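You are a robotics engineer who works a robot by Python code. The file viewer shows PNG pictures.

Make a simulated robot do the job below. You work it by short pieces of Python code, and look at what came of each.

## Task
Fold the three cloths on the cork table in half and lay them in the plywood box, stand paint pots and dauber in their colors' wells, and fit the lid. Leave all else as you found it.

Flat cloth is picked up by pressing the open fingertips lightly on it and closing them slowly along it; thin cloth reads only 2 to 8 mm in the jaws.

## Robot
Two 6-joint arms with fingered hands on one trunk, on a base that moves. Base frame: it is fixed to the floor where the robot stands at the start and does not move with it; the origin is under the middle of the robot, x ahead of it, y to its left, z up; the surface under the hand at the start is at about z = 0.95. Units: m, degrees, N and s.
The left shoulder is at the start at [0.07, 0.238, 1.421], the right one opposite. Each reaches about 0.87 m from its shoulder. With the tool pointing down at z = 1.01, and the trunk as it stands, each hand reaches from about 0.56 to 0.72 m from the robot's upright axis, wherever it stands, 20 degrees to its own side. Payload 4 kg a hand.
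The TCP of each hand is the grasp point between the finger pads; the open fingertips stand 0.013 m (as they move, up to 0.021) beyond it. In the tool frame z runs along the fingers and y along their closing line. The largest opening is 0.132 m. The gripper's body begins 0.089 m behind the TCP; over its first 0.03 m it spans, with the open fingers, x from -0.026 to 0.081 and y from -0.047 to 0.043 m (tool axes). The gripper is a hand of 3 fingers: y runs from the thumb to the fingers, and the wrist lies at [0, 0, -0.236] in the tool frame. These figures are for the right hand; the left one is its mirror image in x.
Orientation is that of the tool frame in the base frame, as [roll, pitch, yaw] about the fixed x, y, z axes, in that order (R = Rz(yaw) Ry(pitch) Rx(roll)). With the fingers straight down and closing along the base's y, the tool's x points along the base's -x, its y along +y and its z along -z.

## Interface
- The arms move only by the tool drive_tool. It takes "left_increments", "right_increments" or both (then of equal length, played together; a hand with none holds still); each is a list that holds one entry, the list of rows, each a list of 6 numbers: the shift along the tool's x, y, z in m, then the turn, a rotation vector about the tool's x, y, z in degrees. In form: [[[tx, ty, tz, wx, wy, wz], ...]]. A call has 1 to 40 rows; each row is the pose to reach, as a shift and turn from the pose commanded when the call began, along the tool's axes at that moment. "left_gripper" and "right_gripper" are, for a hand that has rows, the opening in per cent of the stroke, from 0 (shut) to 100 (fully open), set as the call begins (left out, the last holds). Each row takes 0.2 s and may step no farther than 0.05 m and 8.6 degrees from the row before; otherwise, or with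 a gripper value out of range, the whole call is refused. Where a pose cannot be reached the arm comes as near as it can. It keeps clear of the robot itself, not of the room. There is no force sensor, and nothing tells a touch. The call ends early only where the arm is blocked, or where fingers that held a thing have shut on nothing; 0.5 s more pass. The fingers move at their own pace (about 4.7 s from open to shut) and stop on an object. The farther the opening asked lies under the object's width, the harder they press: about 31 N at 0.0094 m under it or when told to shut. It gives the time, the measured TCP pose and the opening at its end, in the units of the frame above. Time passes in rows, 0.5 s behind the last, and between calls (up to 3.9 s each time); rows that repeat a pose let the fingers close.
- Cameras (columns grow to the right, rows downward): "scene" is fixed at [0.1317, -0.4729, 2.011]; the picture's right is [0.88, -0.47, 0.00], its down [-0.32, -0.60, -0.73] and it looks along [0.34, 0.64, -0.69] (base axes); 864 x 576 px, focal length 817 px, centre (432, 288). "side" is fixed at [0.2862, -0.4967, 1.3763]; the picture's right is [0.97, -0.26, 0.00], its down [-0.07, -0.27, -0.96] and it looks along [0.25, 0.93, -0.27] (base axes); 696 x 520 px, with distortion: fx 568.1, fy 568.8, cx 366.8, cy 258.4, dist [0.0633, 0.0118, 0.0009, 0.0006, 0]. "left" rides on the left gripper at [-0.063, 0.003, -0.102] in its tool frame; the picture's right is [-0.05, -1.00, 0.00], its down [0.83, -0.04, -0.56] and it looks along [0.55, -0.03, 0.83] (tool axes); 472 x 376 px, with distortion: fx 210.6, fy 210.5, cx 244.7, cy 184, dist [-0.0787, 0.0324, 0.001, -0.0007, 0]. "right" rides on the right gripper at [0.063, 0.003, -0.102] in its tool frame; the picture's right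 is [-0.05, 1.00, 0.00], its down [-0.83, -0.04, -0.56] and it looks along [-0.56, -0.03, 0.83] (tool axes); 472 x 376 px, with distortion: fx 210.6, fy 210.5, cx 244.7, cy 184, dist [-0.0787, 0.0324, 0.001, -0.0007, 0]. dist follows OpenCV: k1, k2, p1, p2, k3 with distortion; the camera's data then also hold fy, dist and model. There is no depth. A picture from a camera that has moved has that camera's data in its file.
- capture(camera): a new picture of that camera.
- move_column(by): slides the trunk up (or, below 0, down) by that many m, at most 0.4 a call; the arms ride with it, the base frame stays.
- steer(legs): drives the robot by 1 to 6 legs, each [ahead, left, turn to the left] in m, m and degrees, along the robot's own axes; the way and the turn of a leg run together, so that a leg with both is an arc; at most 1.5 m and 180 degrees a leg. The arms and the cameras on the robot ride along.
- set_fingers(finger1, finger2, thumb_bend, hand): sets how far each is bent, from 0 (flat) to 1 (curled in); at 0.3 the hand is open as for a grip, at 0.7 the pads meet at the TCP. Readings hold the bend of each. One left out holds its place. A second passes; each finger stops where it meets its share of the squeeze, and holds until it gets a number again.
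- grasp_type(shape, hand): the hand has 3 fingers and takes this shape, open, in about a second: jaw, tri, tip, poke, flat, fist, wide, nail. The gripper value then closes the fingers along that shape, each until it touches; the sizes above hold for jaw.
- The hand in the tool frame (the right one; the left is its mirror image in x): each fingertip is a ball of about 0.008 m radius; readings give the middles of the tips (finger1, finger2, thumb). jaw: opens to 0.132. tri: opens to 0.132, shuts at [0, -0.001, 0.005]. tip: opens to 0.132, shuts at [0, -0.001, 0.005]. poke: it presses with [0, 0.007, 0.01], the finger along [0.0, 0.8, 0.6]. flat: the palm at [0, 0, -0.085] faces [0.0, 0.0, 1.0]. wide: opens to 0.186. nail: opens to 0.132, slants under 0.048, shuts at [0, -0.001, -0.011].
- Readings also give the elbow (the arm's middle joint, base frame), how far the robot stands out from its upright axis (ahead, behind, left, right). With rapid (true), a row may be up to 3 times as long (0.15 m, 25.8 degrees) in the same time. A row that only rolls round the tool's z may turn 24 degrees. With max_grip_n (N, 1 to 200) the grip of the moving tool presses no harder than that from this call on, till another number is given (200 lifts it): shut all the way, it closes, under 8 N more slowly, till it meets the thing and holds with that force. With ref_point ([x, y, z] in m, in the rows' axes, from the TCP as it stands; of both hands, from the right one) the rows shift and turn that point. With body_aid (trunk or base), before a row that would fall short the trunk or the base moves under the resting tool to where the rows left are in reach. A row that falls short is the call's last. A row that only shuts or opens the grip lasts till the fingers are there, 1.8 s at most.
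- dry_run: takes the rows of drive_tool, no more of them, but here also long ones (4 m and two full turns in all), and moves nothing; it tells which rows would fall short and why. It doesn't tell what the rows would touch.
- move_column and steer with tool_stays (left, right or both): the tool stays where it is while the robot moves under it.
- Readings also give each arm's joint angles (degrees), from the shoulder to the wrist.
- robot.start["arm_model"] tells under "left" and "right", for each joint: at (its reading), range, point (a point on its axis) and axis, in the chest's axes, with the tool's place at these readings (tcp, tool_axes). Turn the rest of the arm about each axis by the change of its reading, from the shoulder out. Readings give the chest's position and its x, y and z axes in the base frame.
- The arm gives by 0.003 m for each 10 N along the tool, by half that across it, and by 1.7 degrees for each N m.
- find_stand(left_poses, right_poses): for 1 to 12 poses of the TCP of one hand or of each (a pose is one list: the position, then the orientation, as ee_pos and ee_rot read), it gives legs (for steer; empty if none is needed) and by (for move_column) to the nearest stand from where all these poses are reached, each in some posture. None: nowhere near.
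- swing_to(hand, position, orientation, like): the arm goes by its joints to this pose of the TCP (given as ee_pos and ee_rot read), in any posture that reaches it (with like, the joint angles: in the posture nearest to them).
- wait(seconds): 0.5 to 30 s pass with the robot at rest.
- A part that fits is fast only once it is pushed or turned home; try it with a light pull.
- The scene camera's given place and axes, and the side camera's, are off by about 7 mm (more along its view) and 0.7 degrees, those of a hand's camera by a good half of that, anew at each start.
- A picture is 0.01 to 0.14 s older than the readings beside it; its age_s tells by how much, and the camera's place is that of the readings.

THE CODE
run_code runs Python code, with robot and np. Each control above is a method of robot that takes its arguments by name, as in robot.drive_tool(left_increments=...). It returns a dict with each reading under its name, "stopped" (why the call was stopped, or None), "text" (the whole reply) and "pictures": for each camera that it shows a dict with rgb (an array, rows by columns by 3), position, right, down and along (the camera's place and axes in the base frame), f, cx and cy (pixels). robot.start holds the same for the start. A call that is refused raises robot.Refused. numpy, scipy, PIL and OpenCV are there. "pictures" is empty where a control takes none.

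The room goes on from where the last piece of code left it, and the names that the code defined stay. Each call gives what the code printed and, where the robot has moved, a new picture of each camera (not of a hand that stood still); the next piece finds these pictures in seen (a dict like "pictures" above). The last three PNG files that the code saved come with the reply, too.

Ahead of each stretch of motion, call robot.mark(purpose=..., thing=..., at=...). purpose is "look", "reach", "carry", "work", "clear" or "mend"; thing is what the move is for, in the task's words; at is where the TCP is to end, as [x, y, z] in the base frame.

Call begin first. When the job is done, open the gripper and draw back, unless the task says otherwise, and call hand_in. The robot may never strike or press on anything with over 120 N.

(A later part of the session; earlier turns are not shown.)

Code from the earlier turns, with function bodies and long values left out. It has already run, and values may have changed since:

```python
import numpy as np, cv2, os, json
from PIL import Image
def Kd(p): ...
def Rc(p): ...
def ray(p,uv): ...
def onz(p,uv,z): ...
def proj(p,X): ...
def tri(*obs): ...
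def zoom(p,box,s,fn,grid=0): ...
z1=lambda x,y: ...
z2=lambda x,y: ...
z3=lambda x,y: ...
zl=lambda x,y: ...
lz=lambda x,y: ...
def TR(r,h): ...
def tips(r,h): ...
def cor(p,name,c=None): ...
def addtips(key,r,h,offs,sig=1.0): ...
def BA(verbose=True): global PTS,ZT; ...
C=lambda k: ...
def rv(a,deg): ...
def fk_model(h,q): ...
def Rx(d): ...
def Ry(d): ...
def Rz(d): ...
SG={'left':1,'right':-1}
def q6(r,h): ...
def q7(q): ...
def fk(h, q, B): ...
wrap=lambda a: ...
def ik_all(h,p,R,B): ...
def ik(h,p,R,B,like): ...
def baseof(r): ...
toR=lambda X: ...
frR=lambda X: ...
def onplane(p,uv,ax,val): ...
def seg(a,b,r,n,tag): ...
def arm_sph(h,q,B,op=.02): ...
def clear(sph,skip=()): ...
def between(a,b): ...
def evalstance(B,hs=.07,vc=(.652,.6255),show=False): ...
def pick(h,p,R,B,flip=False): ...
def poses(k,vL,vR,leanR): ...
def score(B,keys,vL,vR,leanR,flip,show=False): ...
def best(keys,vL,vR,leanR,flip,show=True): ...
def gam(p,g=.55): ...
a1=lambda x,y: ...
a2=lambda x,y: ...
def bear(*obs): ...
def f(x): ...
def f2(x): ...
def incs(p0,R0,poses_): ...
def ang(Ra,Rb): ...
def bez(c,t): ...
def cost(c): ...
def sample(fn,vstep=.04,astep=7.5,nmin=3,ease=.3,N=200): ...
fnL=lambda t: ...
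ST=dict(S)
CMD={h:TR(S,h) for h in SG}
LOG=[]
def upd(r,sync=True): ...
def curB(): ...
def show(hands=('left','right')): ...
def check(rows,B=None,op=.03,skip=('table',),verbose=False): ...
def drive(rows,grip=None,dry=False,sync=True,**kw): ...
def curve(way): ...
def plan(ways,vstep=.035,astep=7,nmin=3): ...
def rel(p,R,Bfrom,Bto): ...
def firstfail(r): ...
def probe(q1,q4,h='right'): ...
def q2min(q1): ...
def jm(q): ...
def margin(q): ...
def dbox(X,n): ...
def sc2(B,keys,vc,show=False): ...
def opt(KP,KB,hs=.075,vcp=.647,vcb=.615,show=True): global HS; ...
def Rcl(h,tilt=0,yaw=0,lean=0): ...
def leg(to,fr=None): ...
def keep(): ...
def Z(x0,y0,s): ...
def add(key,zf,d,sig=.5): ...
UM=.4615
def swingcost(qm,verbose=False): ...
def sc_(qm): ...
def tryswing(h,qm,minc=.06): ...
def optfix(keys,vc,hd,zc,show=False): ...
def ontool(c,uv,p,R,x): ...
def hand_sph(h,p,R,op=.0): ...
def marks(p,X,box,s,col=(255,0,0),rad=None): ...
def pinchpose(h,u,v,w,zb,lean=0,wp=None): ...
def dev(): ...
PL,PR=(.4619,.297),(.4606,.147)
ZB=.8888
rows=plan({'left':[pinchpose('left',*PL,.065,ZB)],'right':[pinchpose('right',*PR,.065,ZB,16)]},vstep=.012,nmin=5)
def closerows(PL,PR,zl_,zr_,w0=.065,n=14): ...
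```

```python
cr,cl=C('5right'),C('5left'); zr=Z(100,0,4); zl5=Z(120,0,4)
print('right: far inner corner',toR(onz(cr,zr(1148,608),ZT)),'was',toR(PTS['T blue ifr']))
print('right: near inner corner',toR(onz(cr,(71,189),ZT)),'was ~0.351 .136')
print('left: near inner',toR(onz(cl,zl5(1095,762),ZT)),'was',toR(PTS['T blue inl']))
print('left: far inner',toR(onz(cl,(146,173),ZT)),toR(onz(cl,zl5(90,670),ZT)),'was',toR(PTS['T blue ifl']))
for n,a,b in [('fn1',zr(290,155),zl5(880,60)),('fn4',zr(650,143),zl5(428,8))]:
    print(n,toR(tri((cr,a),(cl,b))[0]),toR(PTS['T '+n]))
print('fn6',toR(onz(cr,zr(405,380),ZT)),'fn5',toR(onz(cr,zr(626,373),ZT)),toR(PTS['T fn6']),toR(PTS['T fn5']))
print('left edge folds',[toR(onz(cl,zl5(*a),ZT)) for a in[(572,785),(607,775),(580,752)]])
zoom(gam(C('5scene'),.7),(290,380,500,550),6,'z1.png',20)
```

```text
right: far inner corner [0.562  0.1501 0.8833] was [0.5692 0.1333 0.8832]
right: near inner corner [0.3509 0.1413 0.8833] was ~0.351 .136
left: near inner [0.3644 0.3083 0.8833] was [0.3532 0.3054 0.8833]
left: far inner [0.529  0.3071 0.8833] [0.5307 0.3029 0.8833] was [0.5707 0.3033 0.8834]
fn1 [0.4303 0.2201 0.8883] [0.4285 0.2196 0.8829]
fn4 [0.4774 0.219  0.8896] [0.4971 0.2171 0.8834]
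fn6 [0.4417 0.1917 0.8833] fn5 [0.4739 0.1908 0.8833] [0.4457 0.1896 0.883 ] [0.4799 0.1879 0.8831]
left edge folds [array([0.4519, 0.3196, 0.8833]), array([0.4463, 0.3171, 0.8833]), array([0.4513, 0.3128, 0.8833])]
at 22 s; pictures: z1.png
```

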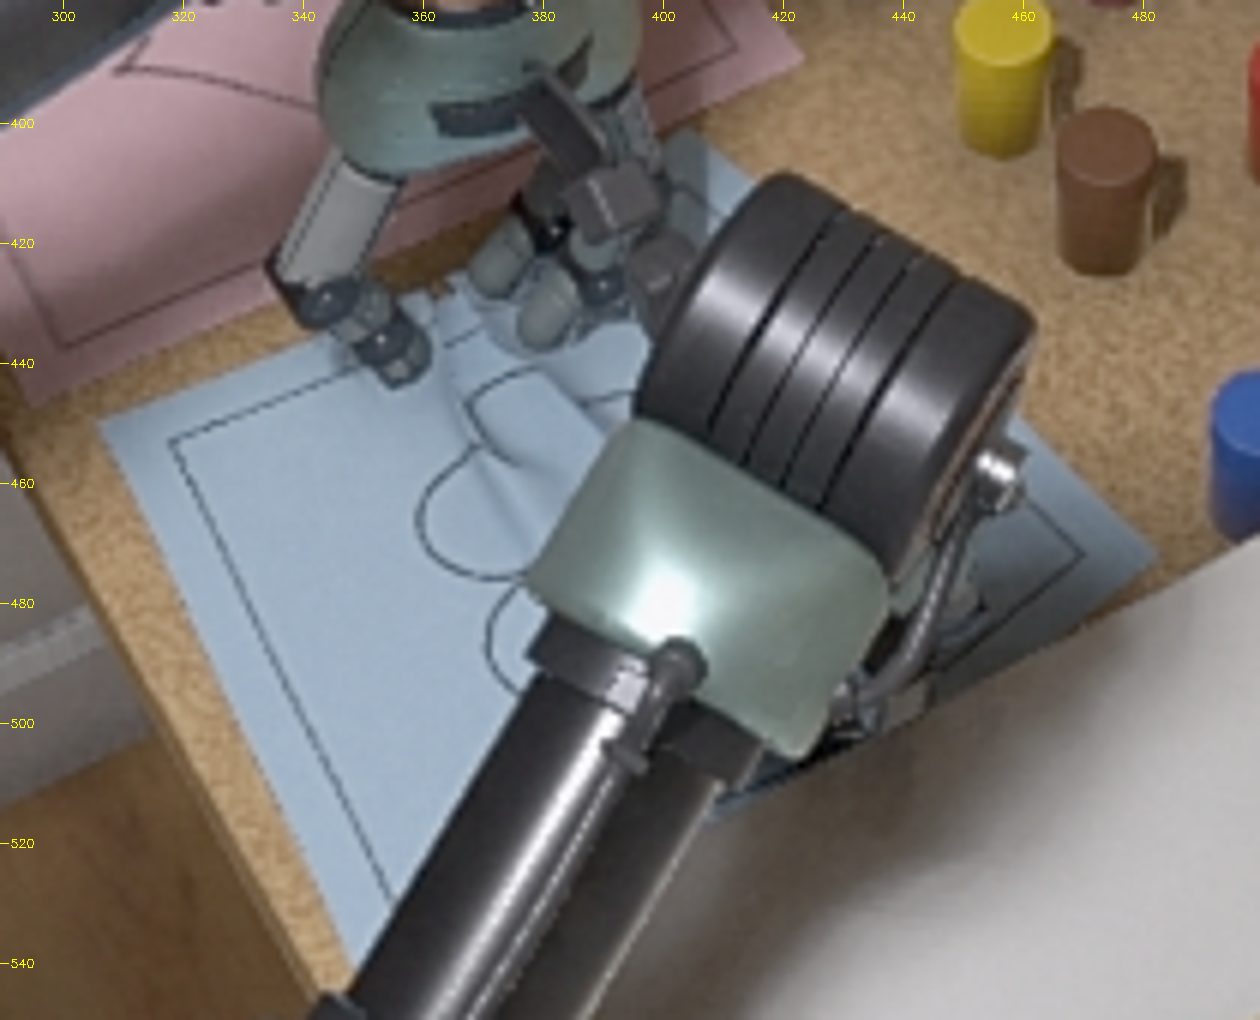

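```python
r=robot.capture(camera='left'); print(r['text']); print(r.keys())
r2=robot.capture(camera='right')
Image.fromarray(np.hstack([gam(r['pictures']['left'],.6)['rgb'],gam(r2['pictures']['right'],.6)['rgb']])).resize((1888,752),Image.BICUBIC).save('z1.png')
```

```text
taken
dict_keys(['stopped', 'text', 'taken', 'pictures'])
at 23 s; pictures: z1.png
```

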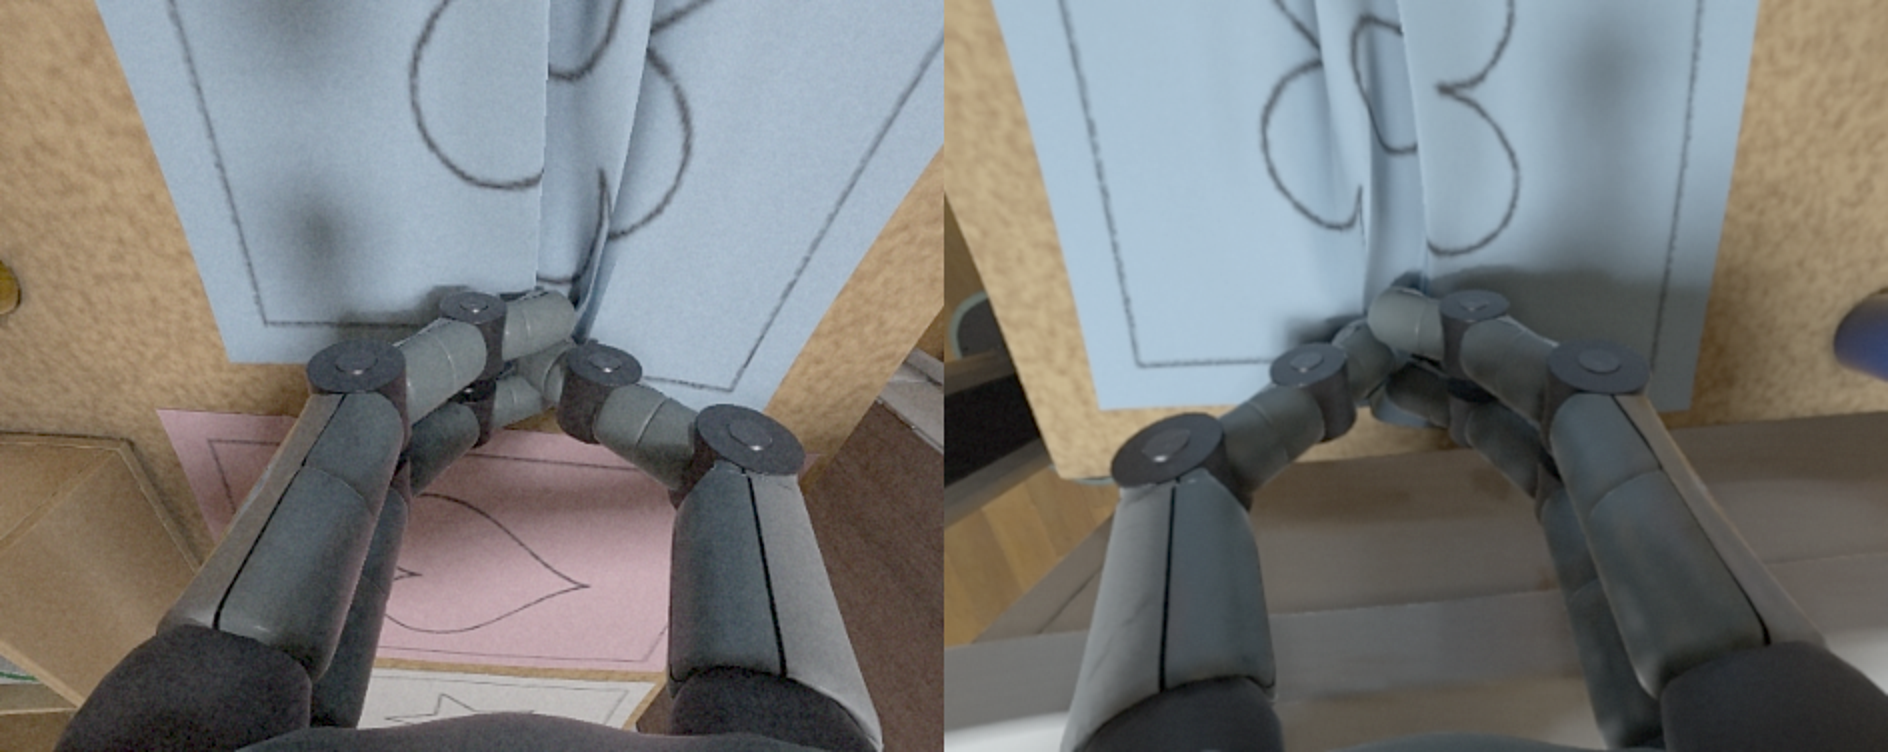

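```python
cl=cor(r['pictures']['left'],'left'); cr=cor(r2['pictures']['right'],'right')
print('L far',toR(onz(cl,(132.5,161),ZT)),'L near',toR(onz(cl,(367,195),ZT)),'R near',toR(onz(cr,((1139-944)/2,182),ZT)),'R far edge',toR(onz(cr,((1692-944)/2,204),ZT)),'R near edge',toR(onz(cr,((1098-944)/2,204),ZT)))
def both(u,z,tilt,vL,vR,lean=16,dt=(0,0),du=(0,0)):
    return {'left':(frR([u+du[0],vL,z]),Rcl('left',tilt+dt[0])),'right':(frR([u+du[1],vR,z]),Rcl('right',tilt+dt[1],lean=lean))}
def ways(*ks): return {h:[k[h] for k in ks] for h in SG}
rows=plan(ways(both(.465,.915,3,.297,.147,dt=(0,4)),both(.475,.95,8,.297,.147,dt=(0,2))),vstep=.01); check(rows,op=0)
robot.mark(purpose='work',thing='blue cloth',at=[float(v) for v in frR([.475,.222,.95])])
drive(rows,sync=False); show(); dev()
```

```text
L far [0.5331 0.2975 0.8833] L near [0.3813 0.3124 0.8833] R near [0.367  0.146  0.8833] R far edge [0.5492 0.1155 0.8833] R near edge [0.3495 0.1323 0.8833]
  rows 9 {'left': [(0.097, 'bfront', 'finger', 0), (7.8, 8, array([  59.,  -15.,   49.,   -7., -101.,   -9.]))], 'right': [(0.0139, 'white', 'finger', 0), (-1.7, 0, array([  37.,  -19.,   78.,   -4., -102.,   28.]))]} between (0.0153, 'cam', 'cam', 6)
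STOPPED stopped in row 9 (left hand): the held thing left the tool; the commanded pose is now the measured one time: 25.2
left_ee_pos: [0.4612, 0.3171, 0.9494]
left_ee_rot: [172.3, 0.2, 92.5]
left_opening: 0.0
left_shape: jaw
left_bend: [0.71, 0.72, 0.7]
left_fingertips: [[-0.0119, 0.004, 0.0057], [0.0121, 0.0037, 0.0053], [-0.0002, -0.008, 0.0042]]
left_joint angles: [59.5, -15.2, 0.0, 49.3, -6.6, -101.7, -9.4]
left_elbow: [0.125, 0.253, 1.109]
right_ee_pos: [0.4714, 0.166, 0.9486]
right_ee_rot: [171.7, -15.7, 94.4]
right_opening: 0.0086
right_shape: jaw
right_bend: [0.78, 0.77, 0.6]
right_fingertips: [[0.012, -0.0097, 0.0003], [-0.0115, -0.0097, 0.0005], [-0.0002, -0.0211, 0.0016]]
right_joint angles: [42.6, -17.9, 0.0, 78.4, -3.8, -107.0, 28.4]
right_elbow: [0.189, -0.037, 1.036]
left joints allow a turn about the tool's z of: [160.0, -180.0]
right joints allow a turn about the tool's z of: [140.0, -200.0]
trunk travel left (down, up): [-0.686, 0.254]
robot x, y, heading: [-0.1387, -0.0244, 22.7]
stands out: [0.73, 0.26, 0.3, 0.31]
chest position: [-0.1363, -0.0225, 1.2399]
chest axes: [[0.9224, 0.3863, -0.0036], [-0.3863, 0.9224, 0.0], [0.0033, 0.0014, 1.0]]
stopped in row 9 (left hand): the held thing left the tool; the commanded pose is now the measured one
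t 25.2 stopped stopped in row 9 (left hand): the held thing left the tool; the commanded pose is now the measured one base [-0.1387, -0.0244, 22.7] chest [-0.1363 -0.0225 22.7239  1.2399]
  left room [0.4741 0.2975 0.9494] z-axis [ 0.134 -0.003 -0.991] y-axis [0.991 0.002 0.134] open 0.0 q [  59.5  -15.2   49.3   -6.6 -101.7   -9.4] tips [[-0.0119, 0.004, 0.0057], [0.0121, 0.0037, 0.0053], [-0.0002, -0.008, 0.0042]]
  right room [0.4779 0.1461 0.9486] z-axis [ 0.135  0.273 -0.953] y-axis [ 0.99  -0.005  0.139] open 0.0086 q [  42.6  -17.9   78.4   -3.8 -107.    28.4] tips [[0.012, -0.0097, 0.0003], [-0.0115, -0.0097, 0.0005], [-0.0002, -0.0211, 0.0016]]
   left meas-cmd mm [-0.9  0.5 -0.6] deg [-0.2  0.3  0.1] tips [[0.4788, 0.2856, 0.9443], [0.4784, 0.3096, 0.9446], [0.4667, 0.2973, 0.9442]]
   right meas-cmd mm [ 2.9 -0.9 -1.4] deg [-0.1  2.  -0.3] tips [[0.468, 0.1578, 0.9502], [0.4688, 0.1352, 0.9437], [0.4573, 0.1465, 0.9441]]
at 25 s; pictures: scene, right, left, side
```

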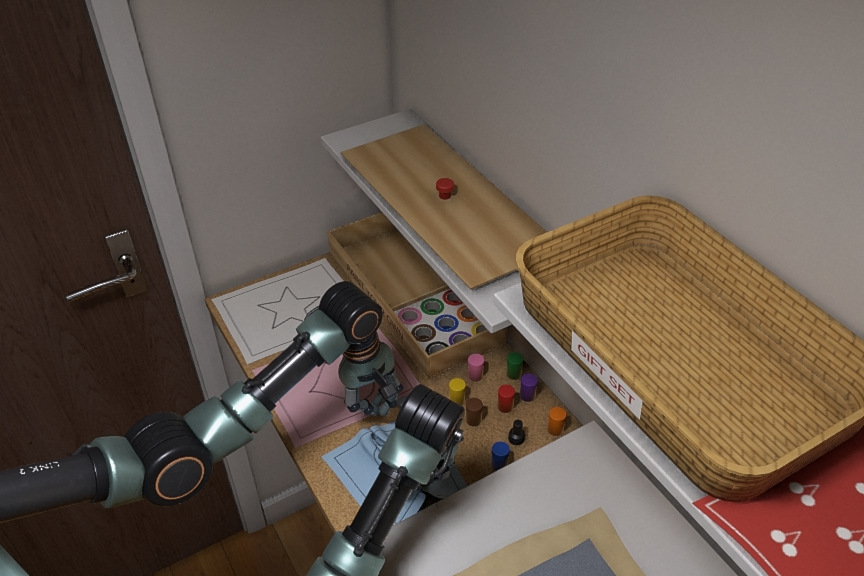

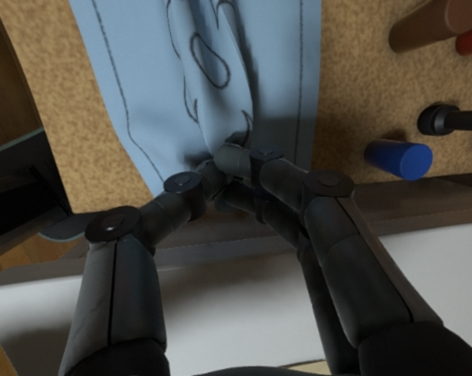

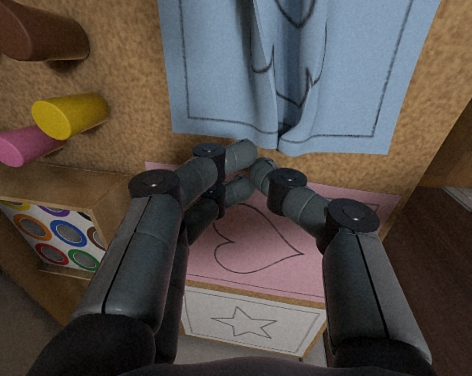

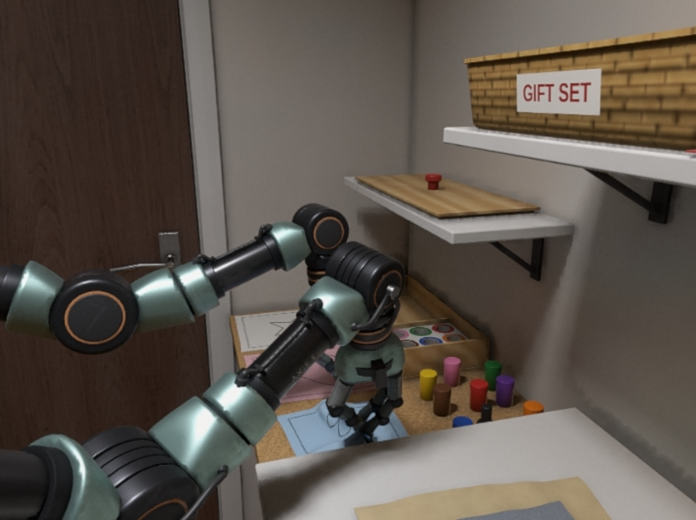

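```python
keep()
for h in SG: CMD[h]=TR(ST,h)
zoom(gam(C('6left'),.7),(140,0,440,220),5,'z1.png',20)
zoom(gam(C('6right'),.6),(60,0,360,240),4,'z2.png',20)
zoom(gam(C('6scene'),.7),(300,380,500,540),6,'z3.png',20)
```

```text
kept 6 ['scene', 'right', 'left', 'side']
at 25 s; pictures: z1.png, z2.png, z3.png
```

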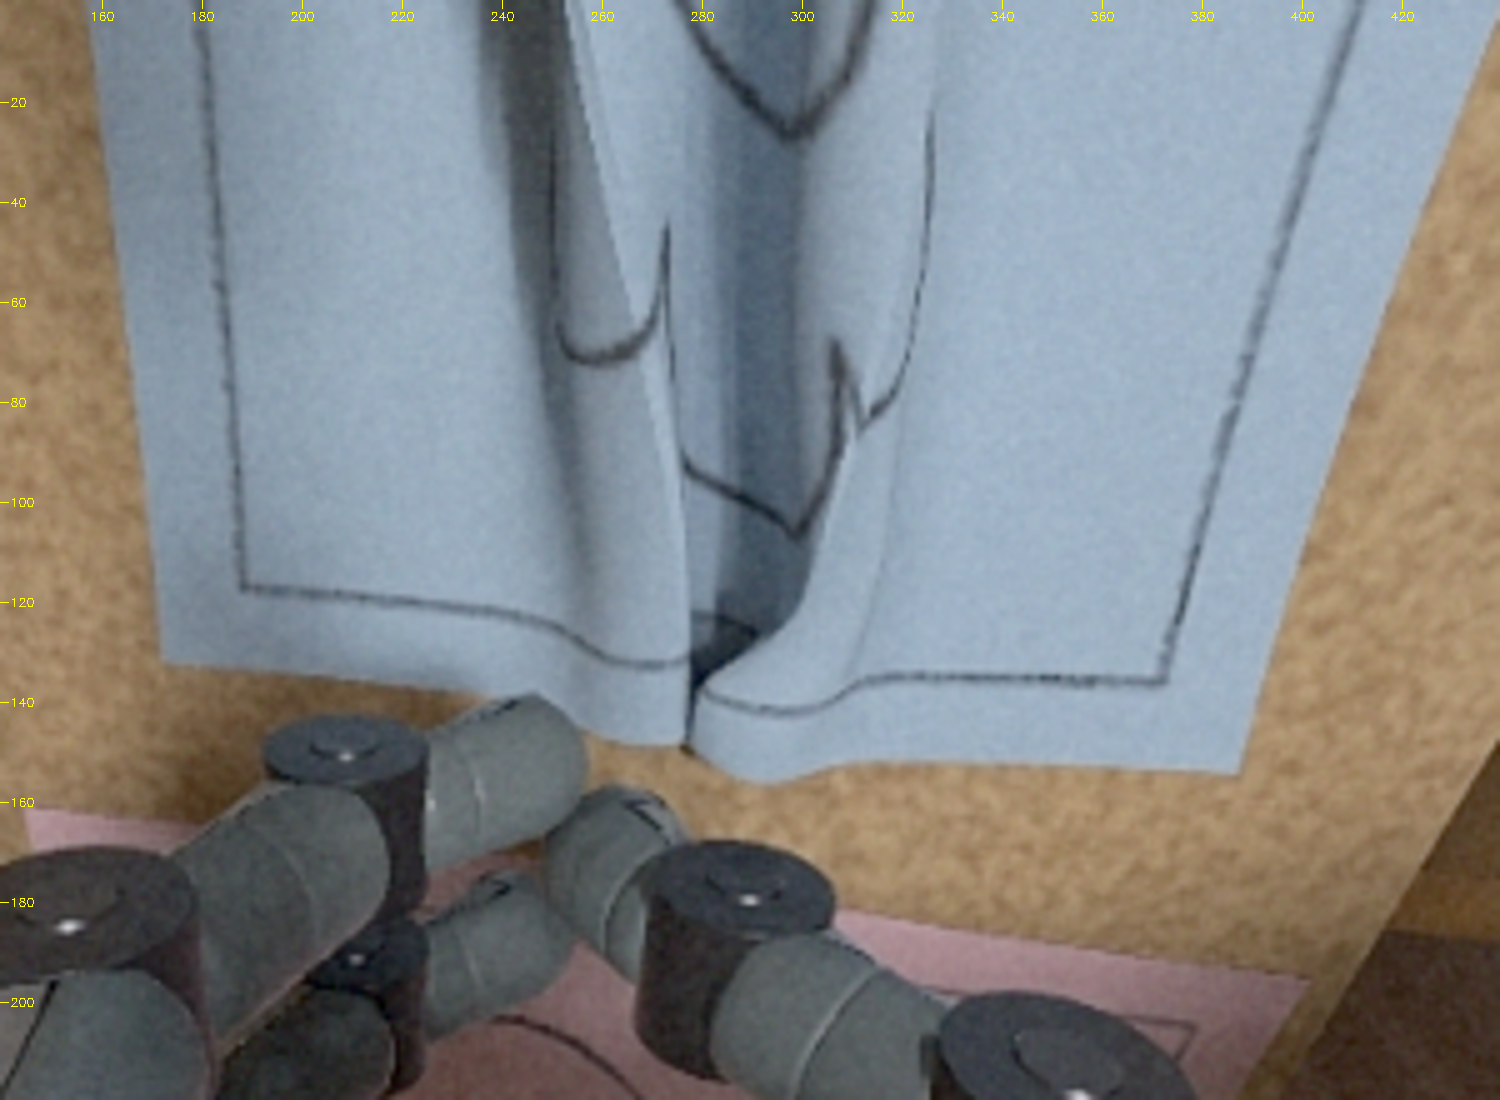

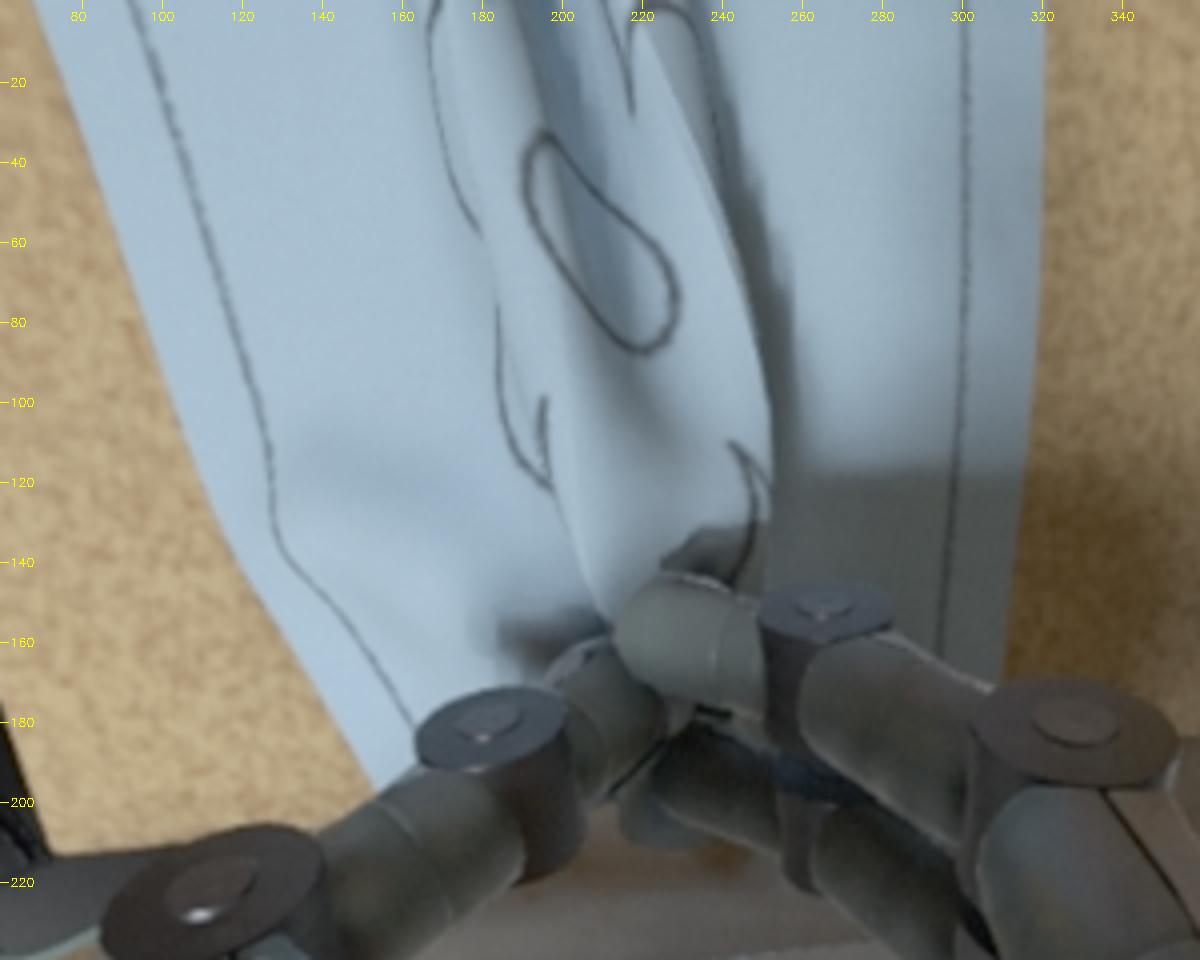

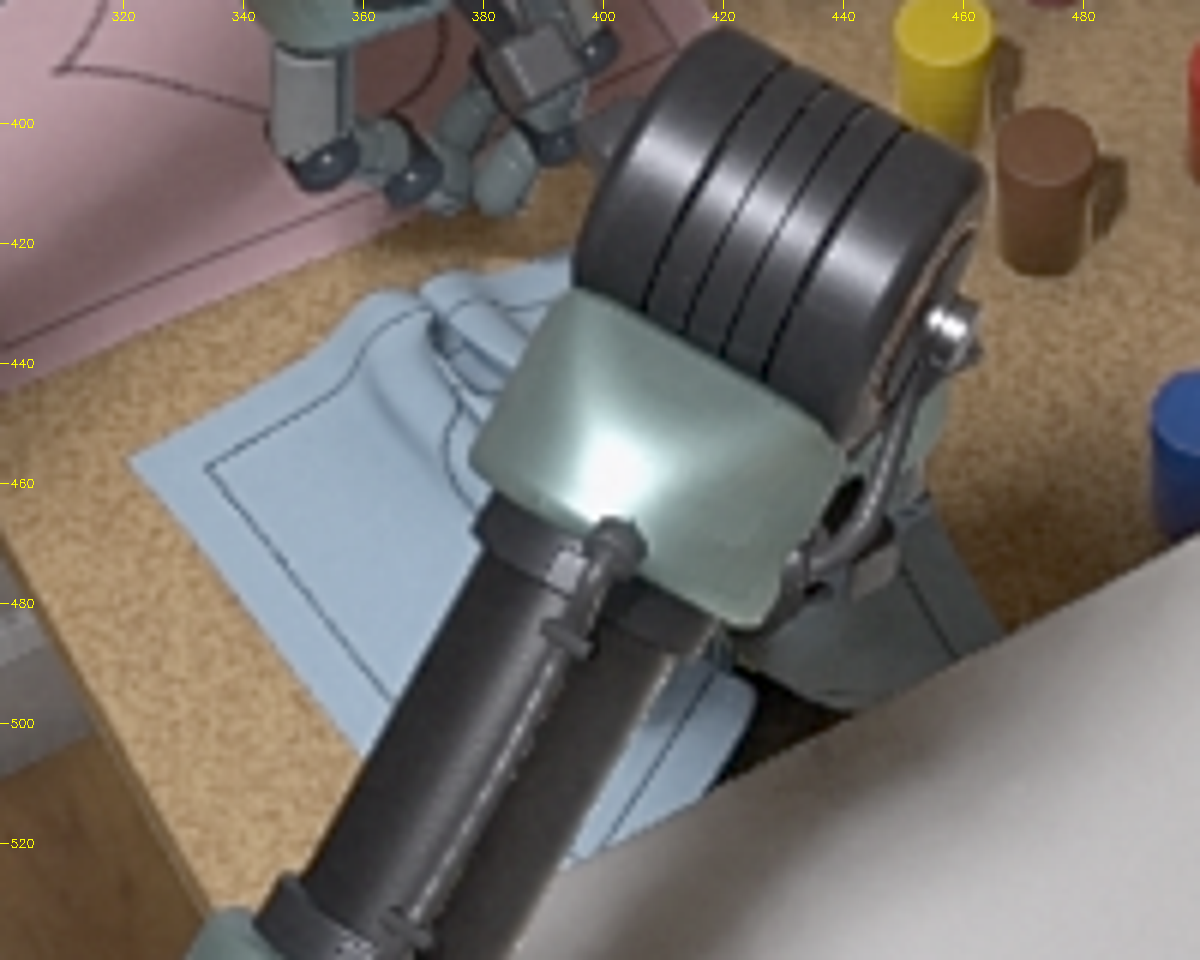

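```python
cl=C('6left'); zl6=Z(140,0,5)
for n,uv,z in [('near corner',(1240,772),0),('near crease',(850,762),0),('near crease line',(860,680),0),('near crease up',(900,480),0),('far corner',(163,660),0),('far crease',(545,695),0),('far crease line',(555,622),0),('far crease up',(545,400),0),('valley petal',(797,535),0),('valley circle',(795,135),0.005),('ridge meet',(690,745),.015)]:
    print(n,toR(onz(cl,zl6(*uv),ZT+z)))
cr=C('6right'); zr6=Z(60,0,4)
print('circle left tip',toR(tri((cl,zl6(795,135)),(cr,zr6(548,130)))[0]), tri((cl,zl6(795,135)),(cr,zr6(548,130)))[1])
print('fn3',toR(tri((cl,zl6(667,222)),(cr,zr6(633,112)))[0]), tri((cl,zl6(667,222)),(cr,zr6(633,112)))[1])
cs=C('6scene'); zc6=Z(300,380,6)
for n,a,b in [('near ridge end',(775,782),(385,293)),('far ridge end',(650,742),(450,273))]: X,e=tri((cl,zl6(*a)),(cs,zc6(*b))); print(n,toR(X),e)
```

```text
near corner [0.3657 0.3008 0.8833]
near crease [0.4288 0.3076 0.8833]
near crease line [0.4304 0.2931 0.8833]
near crease up [0.4313 0.262  0.8833]
far corner [0.5499 0.3026 0.8833]
far crease [0.4815 0.3018 0.8833]
far crease line [0.4808 0.2891 0.8833]
far crease up [0.4847 0.2557 0.8833]
valley petal [0.4447 0.2715 0.8833]
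valley circle [0.4546 0.2214 0.8883]
ridge meet [0.4568 0.3015 0.8983]
circle left tip [0.4568 0.225  0.9285] [array([0.6, 0.1]), array([0.5, 0. ])]
fn3 [0.4689 0.2325 0.9127] [array([-0.2, -0. ]), array([-0.2,  0. ])]
near ridge end [0.4449 0.3003 0.9073] [array([-0.7, -2.1]), array([-0.8, -0.6])]
far ridge end [0.4639 0.2974 0.9062] [array([-0.8, -1.4]), array([-0.7, -0.3])]
at 25 s; pictures: none, as the robot has not moved
```

```python
pR=(frR([.474,.147,.925]),Rcl('right',6,lean=17))
wl=[(frR([.462,.288,.945]),Rcl('left',4)),pinchpose('left',.457,.281,.062,.915),pinchpose('left',.457,.281,.062,.8893)]
rows=plan({'left':wl,'right':[pR]},vstep=.0052); check(rows,op=.03)
rows={h:[CMD[h]]*3+rows[h] for h in rows}
robot.mark(purpose='mend',thing='blue cloth',at=[float(v) for v in wl[-1][0]])
drive(rows,{'left':.062},sync=False); show(); dev()
```

```text
  rows 17 {'left': [(0.0959, 'shelf', 'wrist', 8), (6.5, 8, array([  61.,  -17.,   41.,   -8., -103.,   -8.]))], 'right': [(0.0222, 'white', 'finger', 16), (0.6, 1, array([  42.,  -18.,   78.,   -4., -107.,   28.]))]} between (0.0041, 'cam', 'cam', 6)
t 30.2 stopped None base [-0.1386, -0.0244, 22.7] chest [-0.1364 -0.0226 22.7239  1.24  ]
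  left room [0.4582 0.2811 0.8949] z-axis [ 0.009  0.004 -1.   ] y-axis [1.    0.003 0.009] open 0.0619 q [ 60.6 -16.3  37.3  -8.2 -98.   -7.1] tips [[-0.012, 0.0395, 0.0045], [0.0126, 0.04, 0.0047], [-0.0002, -0.0393, 0.0041]]
  right room [0.4741 0.147  0.9248] z-axis [ 0.1    0.291 -0.952] y-axis [0.994 0.001 0.105] open 0.0086 q [  41.1  -16.9   76.6   -1.1 -105.    28.6] tips [[0.012, -0.0097, 0.0003], [-0.0115, -0.0097, 0.0005], [-0.0002, -0.0211, 0.0016]]
   left meas-cmd mm [0.5 0.1 0.9] deg [ 0.2 -0.1  0.2] tips [[0.4978, 0.2692, 0.8907], [0.4982, 0.2938, 0.8906], [0.4189, 0.2807, 0.8905]]
   right meas-cmd mm [ 0.1 -0.  -0.2] deg [-0.1 -0.   0.1] tips [[0.4641, 0.1585, 0.927], [0.4648, 0.1361, 0.92], [0.4533, 0.1472, 0.921]]
at 30 s; pictures: scene, right, left, side
```

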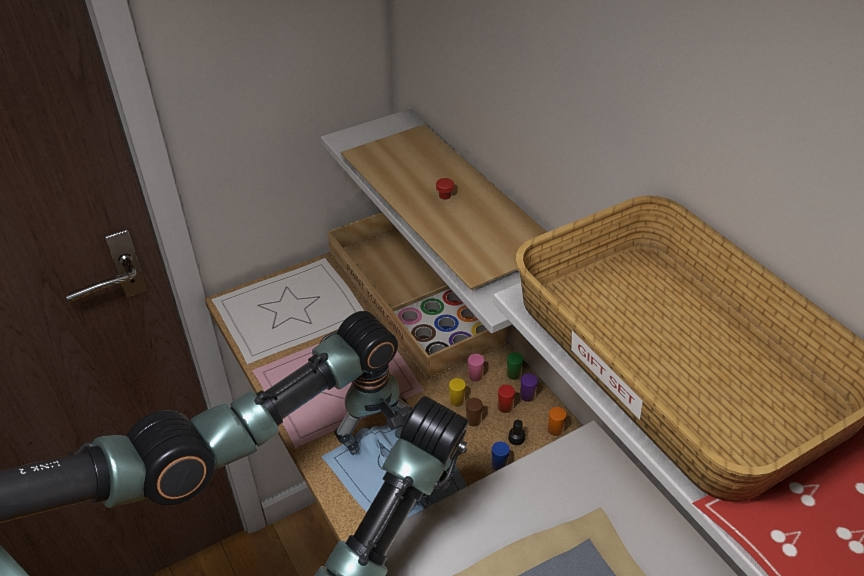

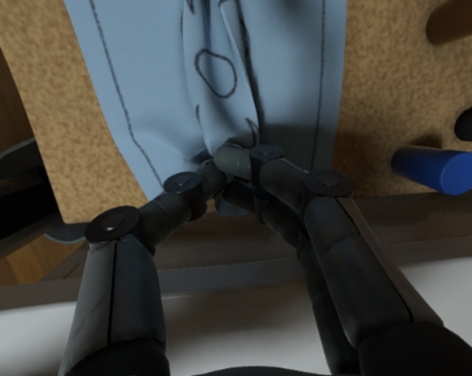

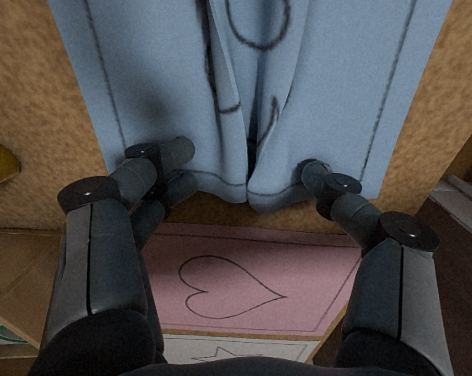

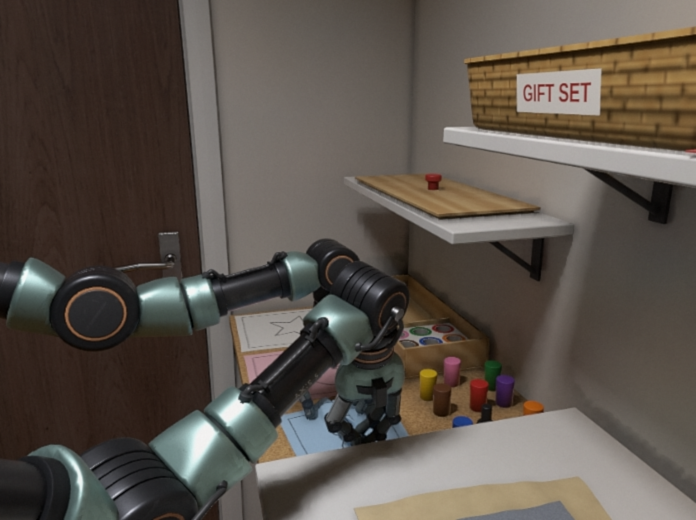

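```python
robot.mark(purpose='mend',thing='blue cloth',at=[float(v) for v in CMD['left'][0]])
drive({'left':[CMD['left']]*10},{'left':.12},sync=False); show(); dev()
```

```text
t 33.5 stopped None base [-0.1386, -0.0244, 22.7] chest [-0.1363 -0.0226 22.7239  1.2399]
  left room [0.4584 0.281  0.8942] z-axis [ 0.005  0.003 -1.   ] y-axis [1.    0.002 0.005] open 0.116 q [ 61.  -16.2  36.4  -8.1 -97.8  -7.1] tips [[-0.0121, 0.0676, 0.0042], [0.0122, 0.0673, 0.0052], [0.0005, -0.0692, 0.0037]]
  right room [0.4743 0.1472 0.9249] z-axis [ 0.1    0.291 -0.952] y-axis [0.994 0.001 0.105] open 0.0086 q [  41.1  -16.9   76.5   -1.1 -105.    28.6] tips [[0.012, -0.0097, 0.0003], [-0.0115, -0.0097, 0.0005], [-0.0002, -0.0211, 0.0016]]
   left meas-cmd mm [ 0.6 -0.   0.2] deg [0.2 0.1 0.1] tips [[0.526, 0.269, 0.8903], [0.5257, 0.2933, 0.8894], [0.3892, 0.2813, 0.8901]]
   right meas-cmd mm [ 0.3  0.2 -0.1] deg [-0.1 -0.   0.1] tips [[0.4643, 0.1587, 0.9271], [0.465, 0.1363, 0.9201], [0.4535, 0.1474, 0.9211]]
at 34 s; pictures: scene, left, side
```

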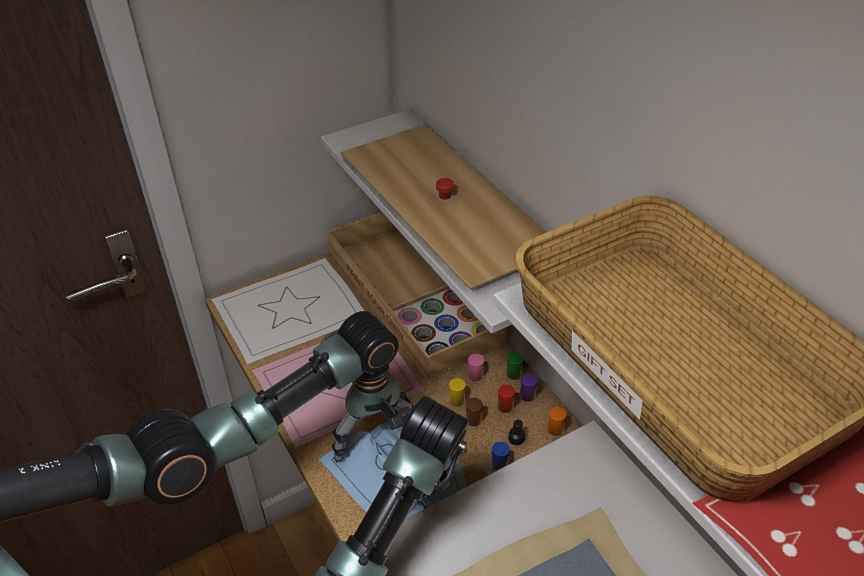

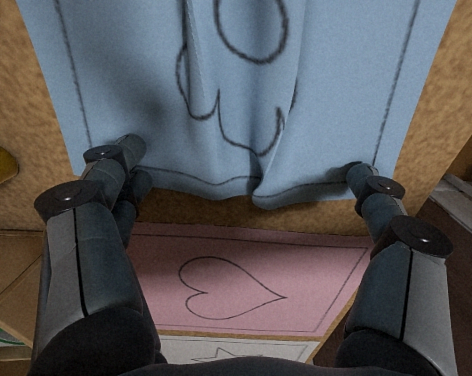

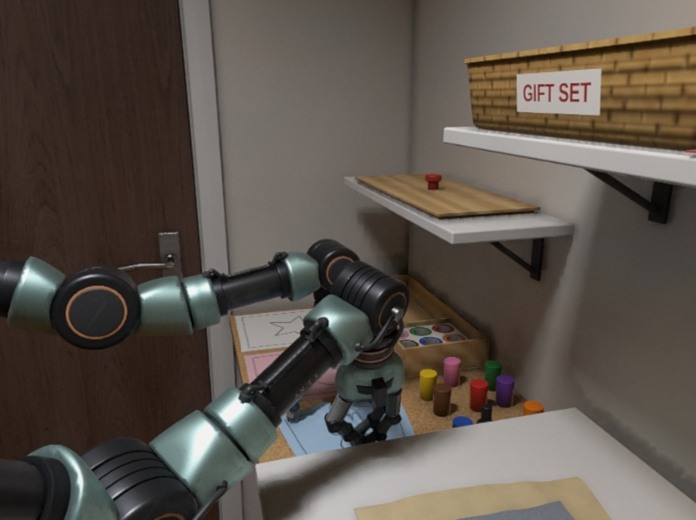

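```python
keep()
pl=cor(robot.capture(camera='left')['pictures']['left'],'left'); ps=cor(robot.capture(camera='scene')['pictures']['scene'],'scene'); pr=cor(robot.capture(camera='right')['pictures']['right'],'right')
zoom(gam(pl,.6),(20,0,460,250),3.4,'z1.png',20)
zoom(gam(pr,.6),(60,0,380,240),4,'z2.png',20)
zoom(gam(ps,.7),(300,380,500,540),6,'z3.png',20)
```

```text
kept 7 ['scene', 'right', 'left', 'side']
at 34 s; pictures: z1.png, z2.png, z3.png
```

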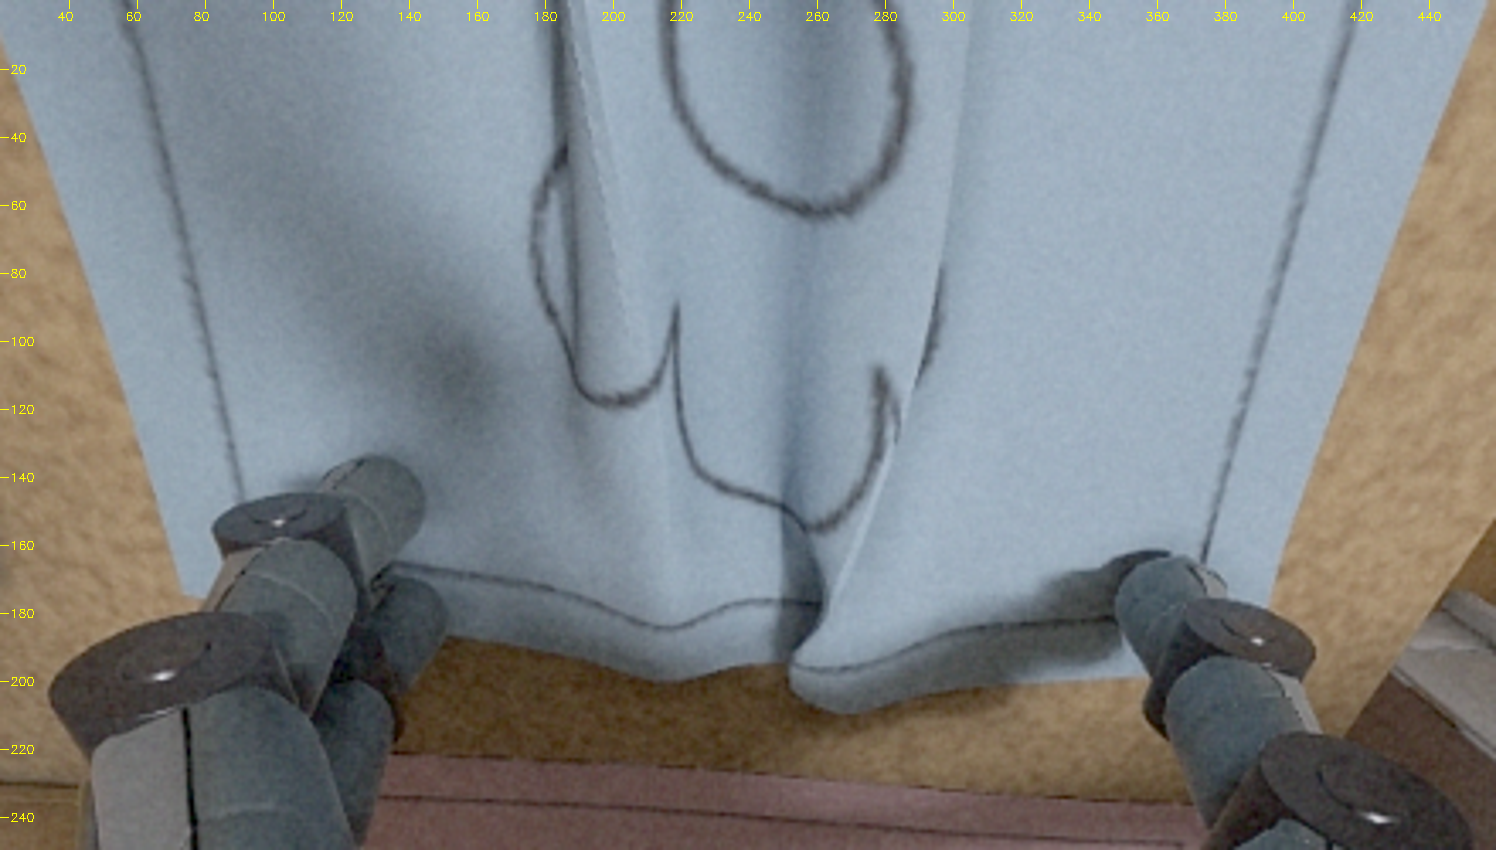

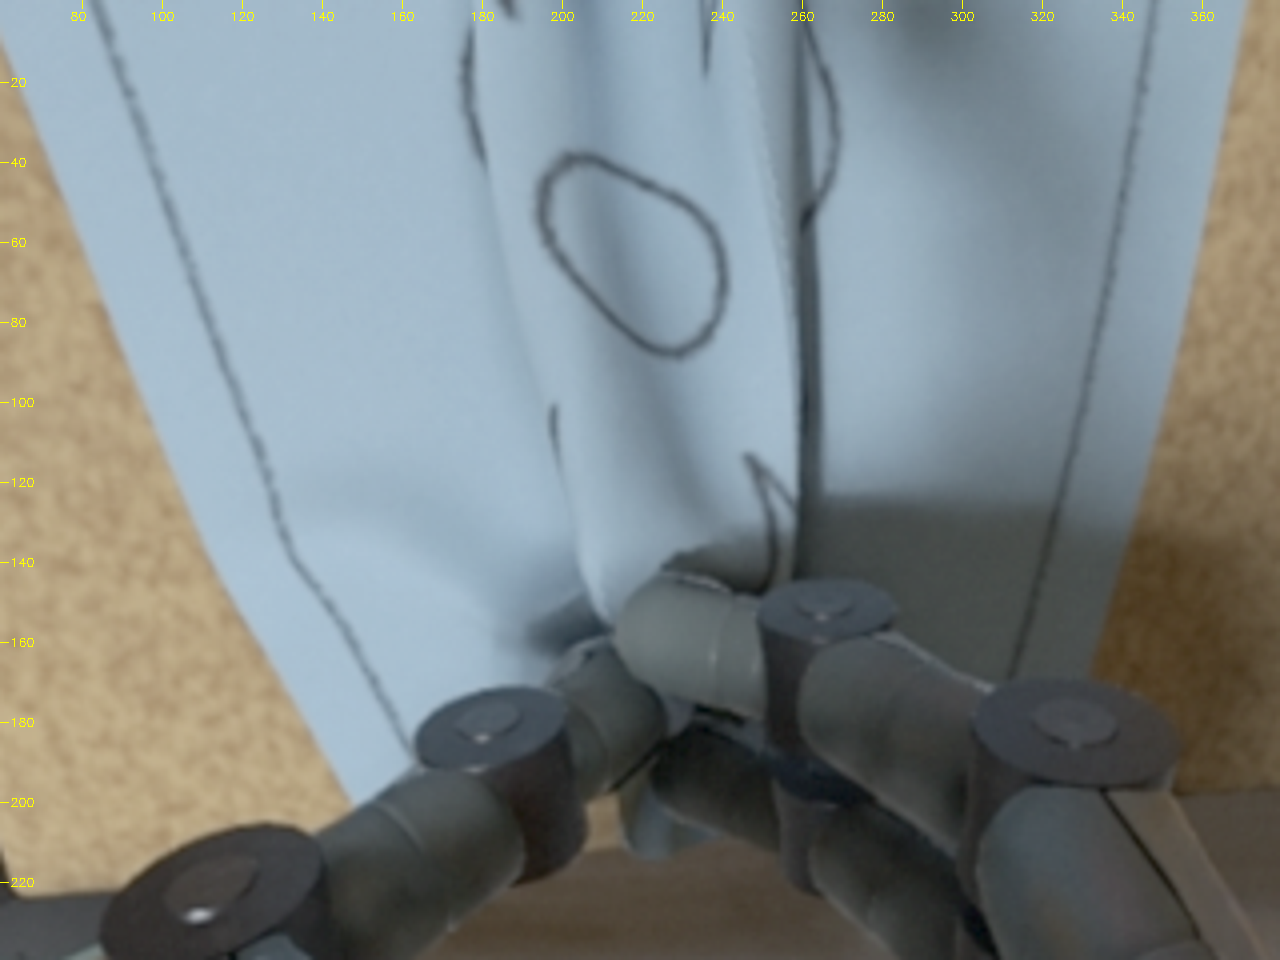

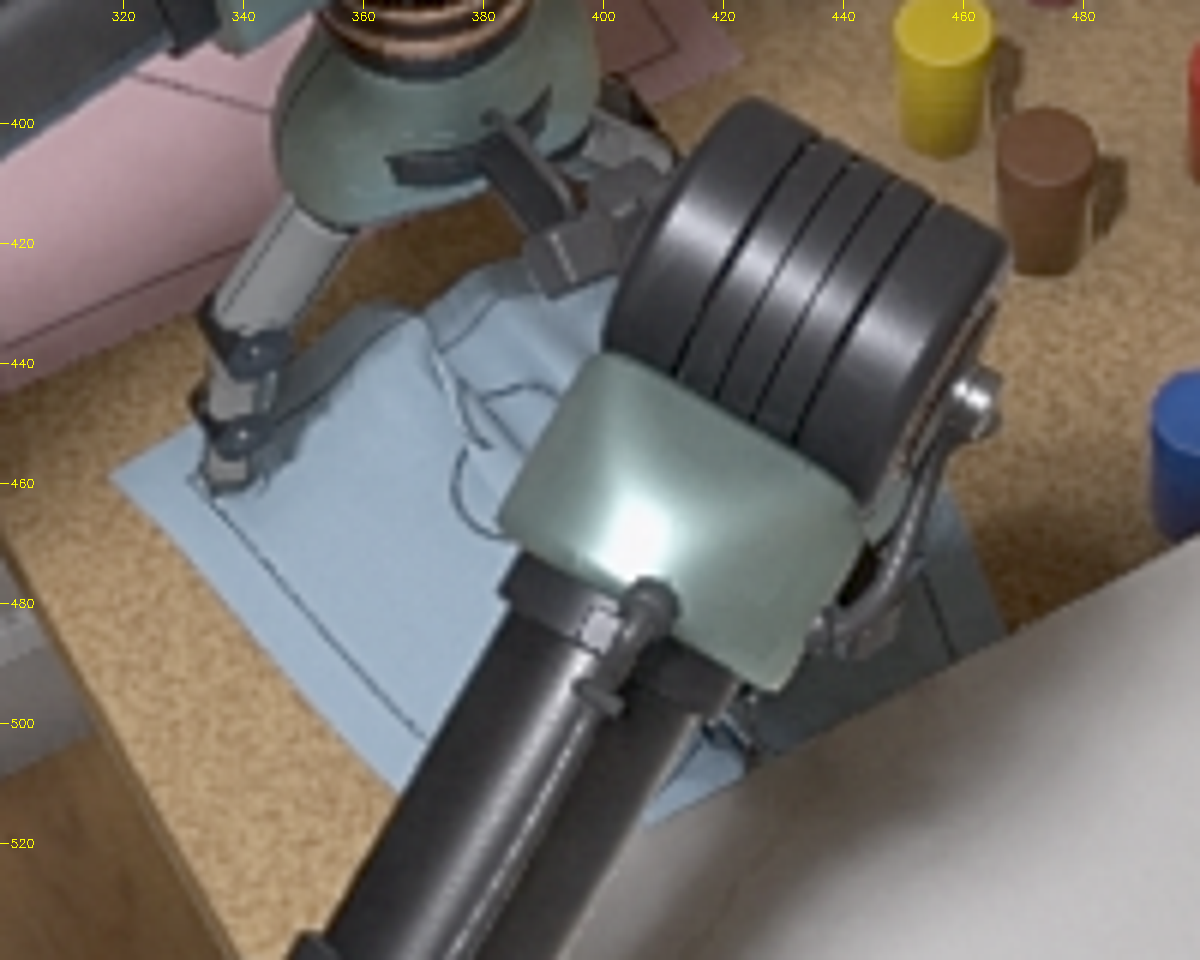

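```python
Rl=Rcl('left',3.0)
def thumbpose(u,v,zb,R,w=.12): t=toR(R@np.array([0,-(w/2+.009),.004])); return frR([u-t[0],v,zb-t[2]]),R
wl=[thumbpose(.3885,.281,.8875,Rl)]
rows=plan({'left':wl},nmin=2); cur=CMD['left']
rows['left']+=[thumbpose(.3885-.028*s,.281-.007*s,.8875,Rl) for s in (.08,.25,.5,.75,.92,1)]
rows['right']=[(CMD['right'][0]+frR([0,-.003,0])*s,CMD['right'][1]) for s in np.linspace(0,1,len(rows['left']))]
check(rows,op=.02)
drive(rows,sync=False); show(); dev()
```

```text
rows 8 {'left': [(0.1054, 'bright', 'finger', 0), (2.3, 7, array([  48.,  -18.,   59.,  -12., -105.,  -10.]))], 'right': [(0.0195, 'white', 'finger', 7), (1.2, 1, array([  41.,  -17.,   77.,   -1., -105.,   29.]))]} between (0.0195, 'cam', 'cam', 0)
t 35.7 stopped None base [-0.1386, -0.0244, 22.7] chest [-0.1365 -0.0228 22.7239  1.2399]
  left room [0.4287 0.2743 0.8964] z-axis [ 0.047  0.002 -0.999] y-axis [0.999 0.002 0.047] open 0.1199 q [  48.8  -18.    58.8  -12.  -105.7  -10.4] tips [[-0.0114, 0.0689, 0.0045], [0.0127, 0.0683, 0.005], [0.0001, -0.0691, 0.0046]]
  right room [0.474  0.1442 0.9247] z-axis [ 0.1    0.291 -0.952] y-axis [0.994 0.001 0.105] open 0.0086 q [  40.8  -16.6   77.1   -0.9 -105.2   28.5] tips [[0.012, -0.0097, 0.0003], [-0.0115, -0.0097, 0.0005], [-0.0002, -0.0211, 0.0016]]
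   left meas-cmd mm [-0.5  0.3  1.3] deg [0.1 0.3 0.1] tips [[0.4977, 0.263, 0.8951], [0.4971, 0.2871, 0.8946], [0.3599, 0.2743, 0.8886]]
   right meas-cmd mm [-0.   0.2 -0.3] deg [-0.1 -0.   0.1] tips [[0.464, 0.1557, 0.9269], [0.4647, 0.1333, 0.9199], [0.4531, 0.1444, 0.9209]]
at 36 s; pictures: scene, left, side
```

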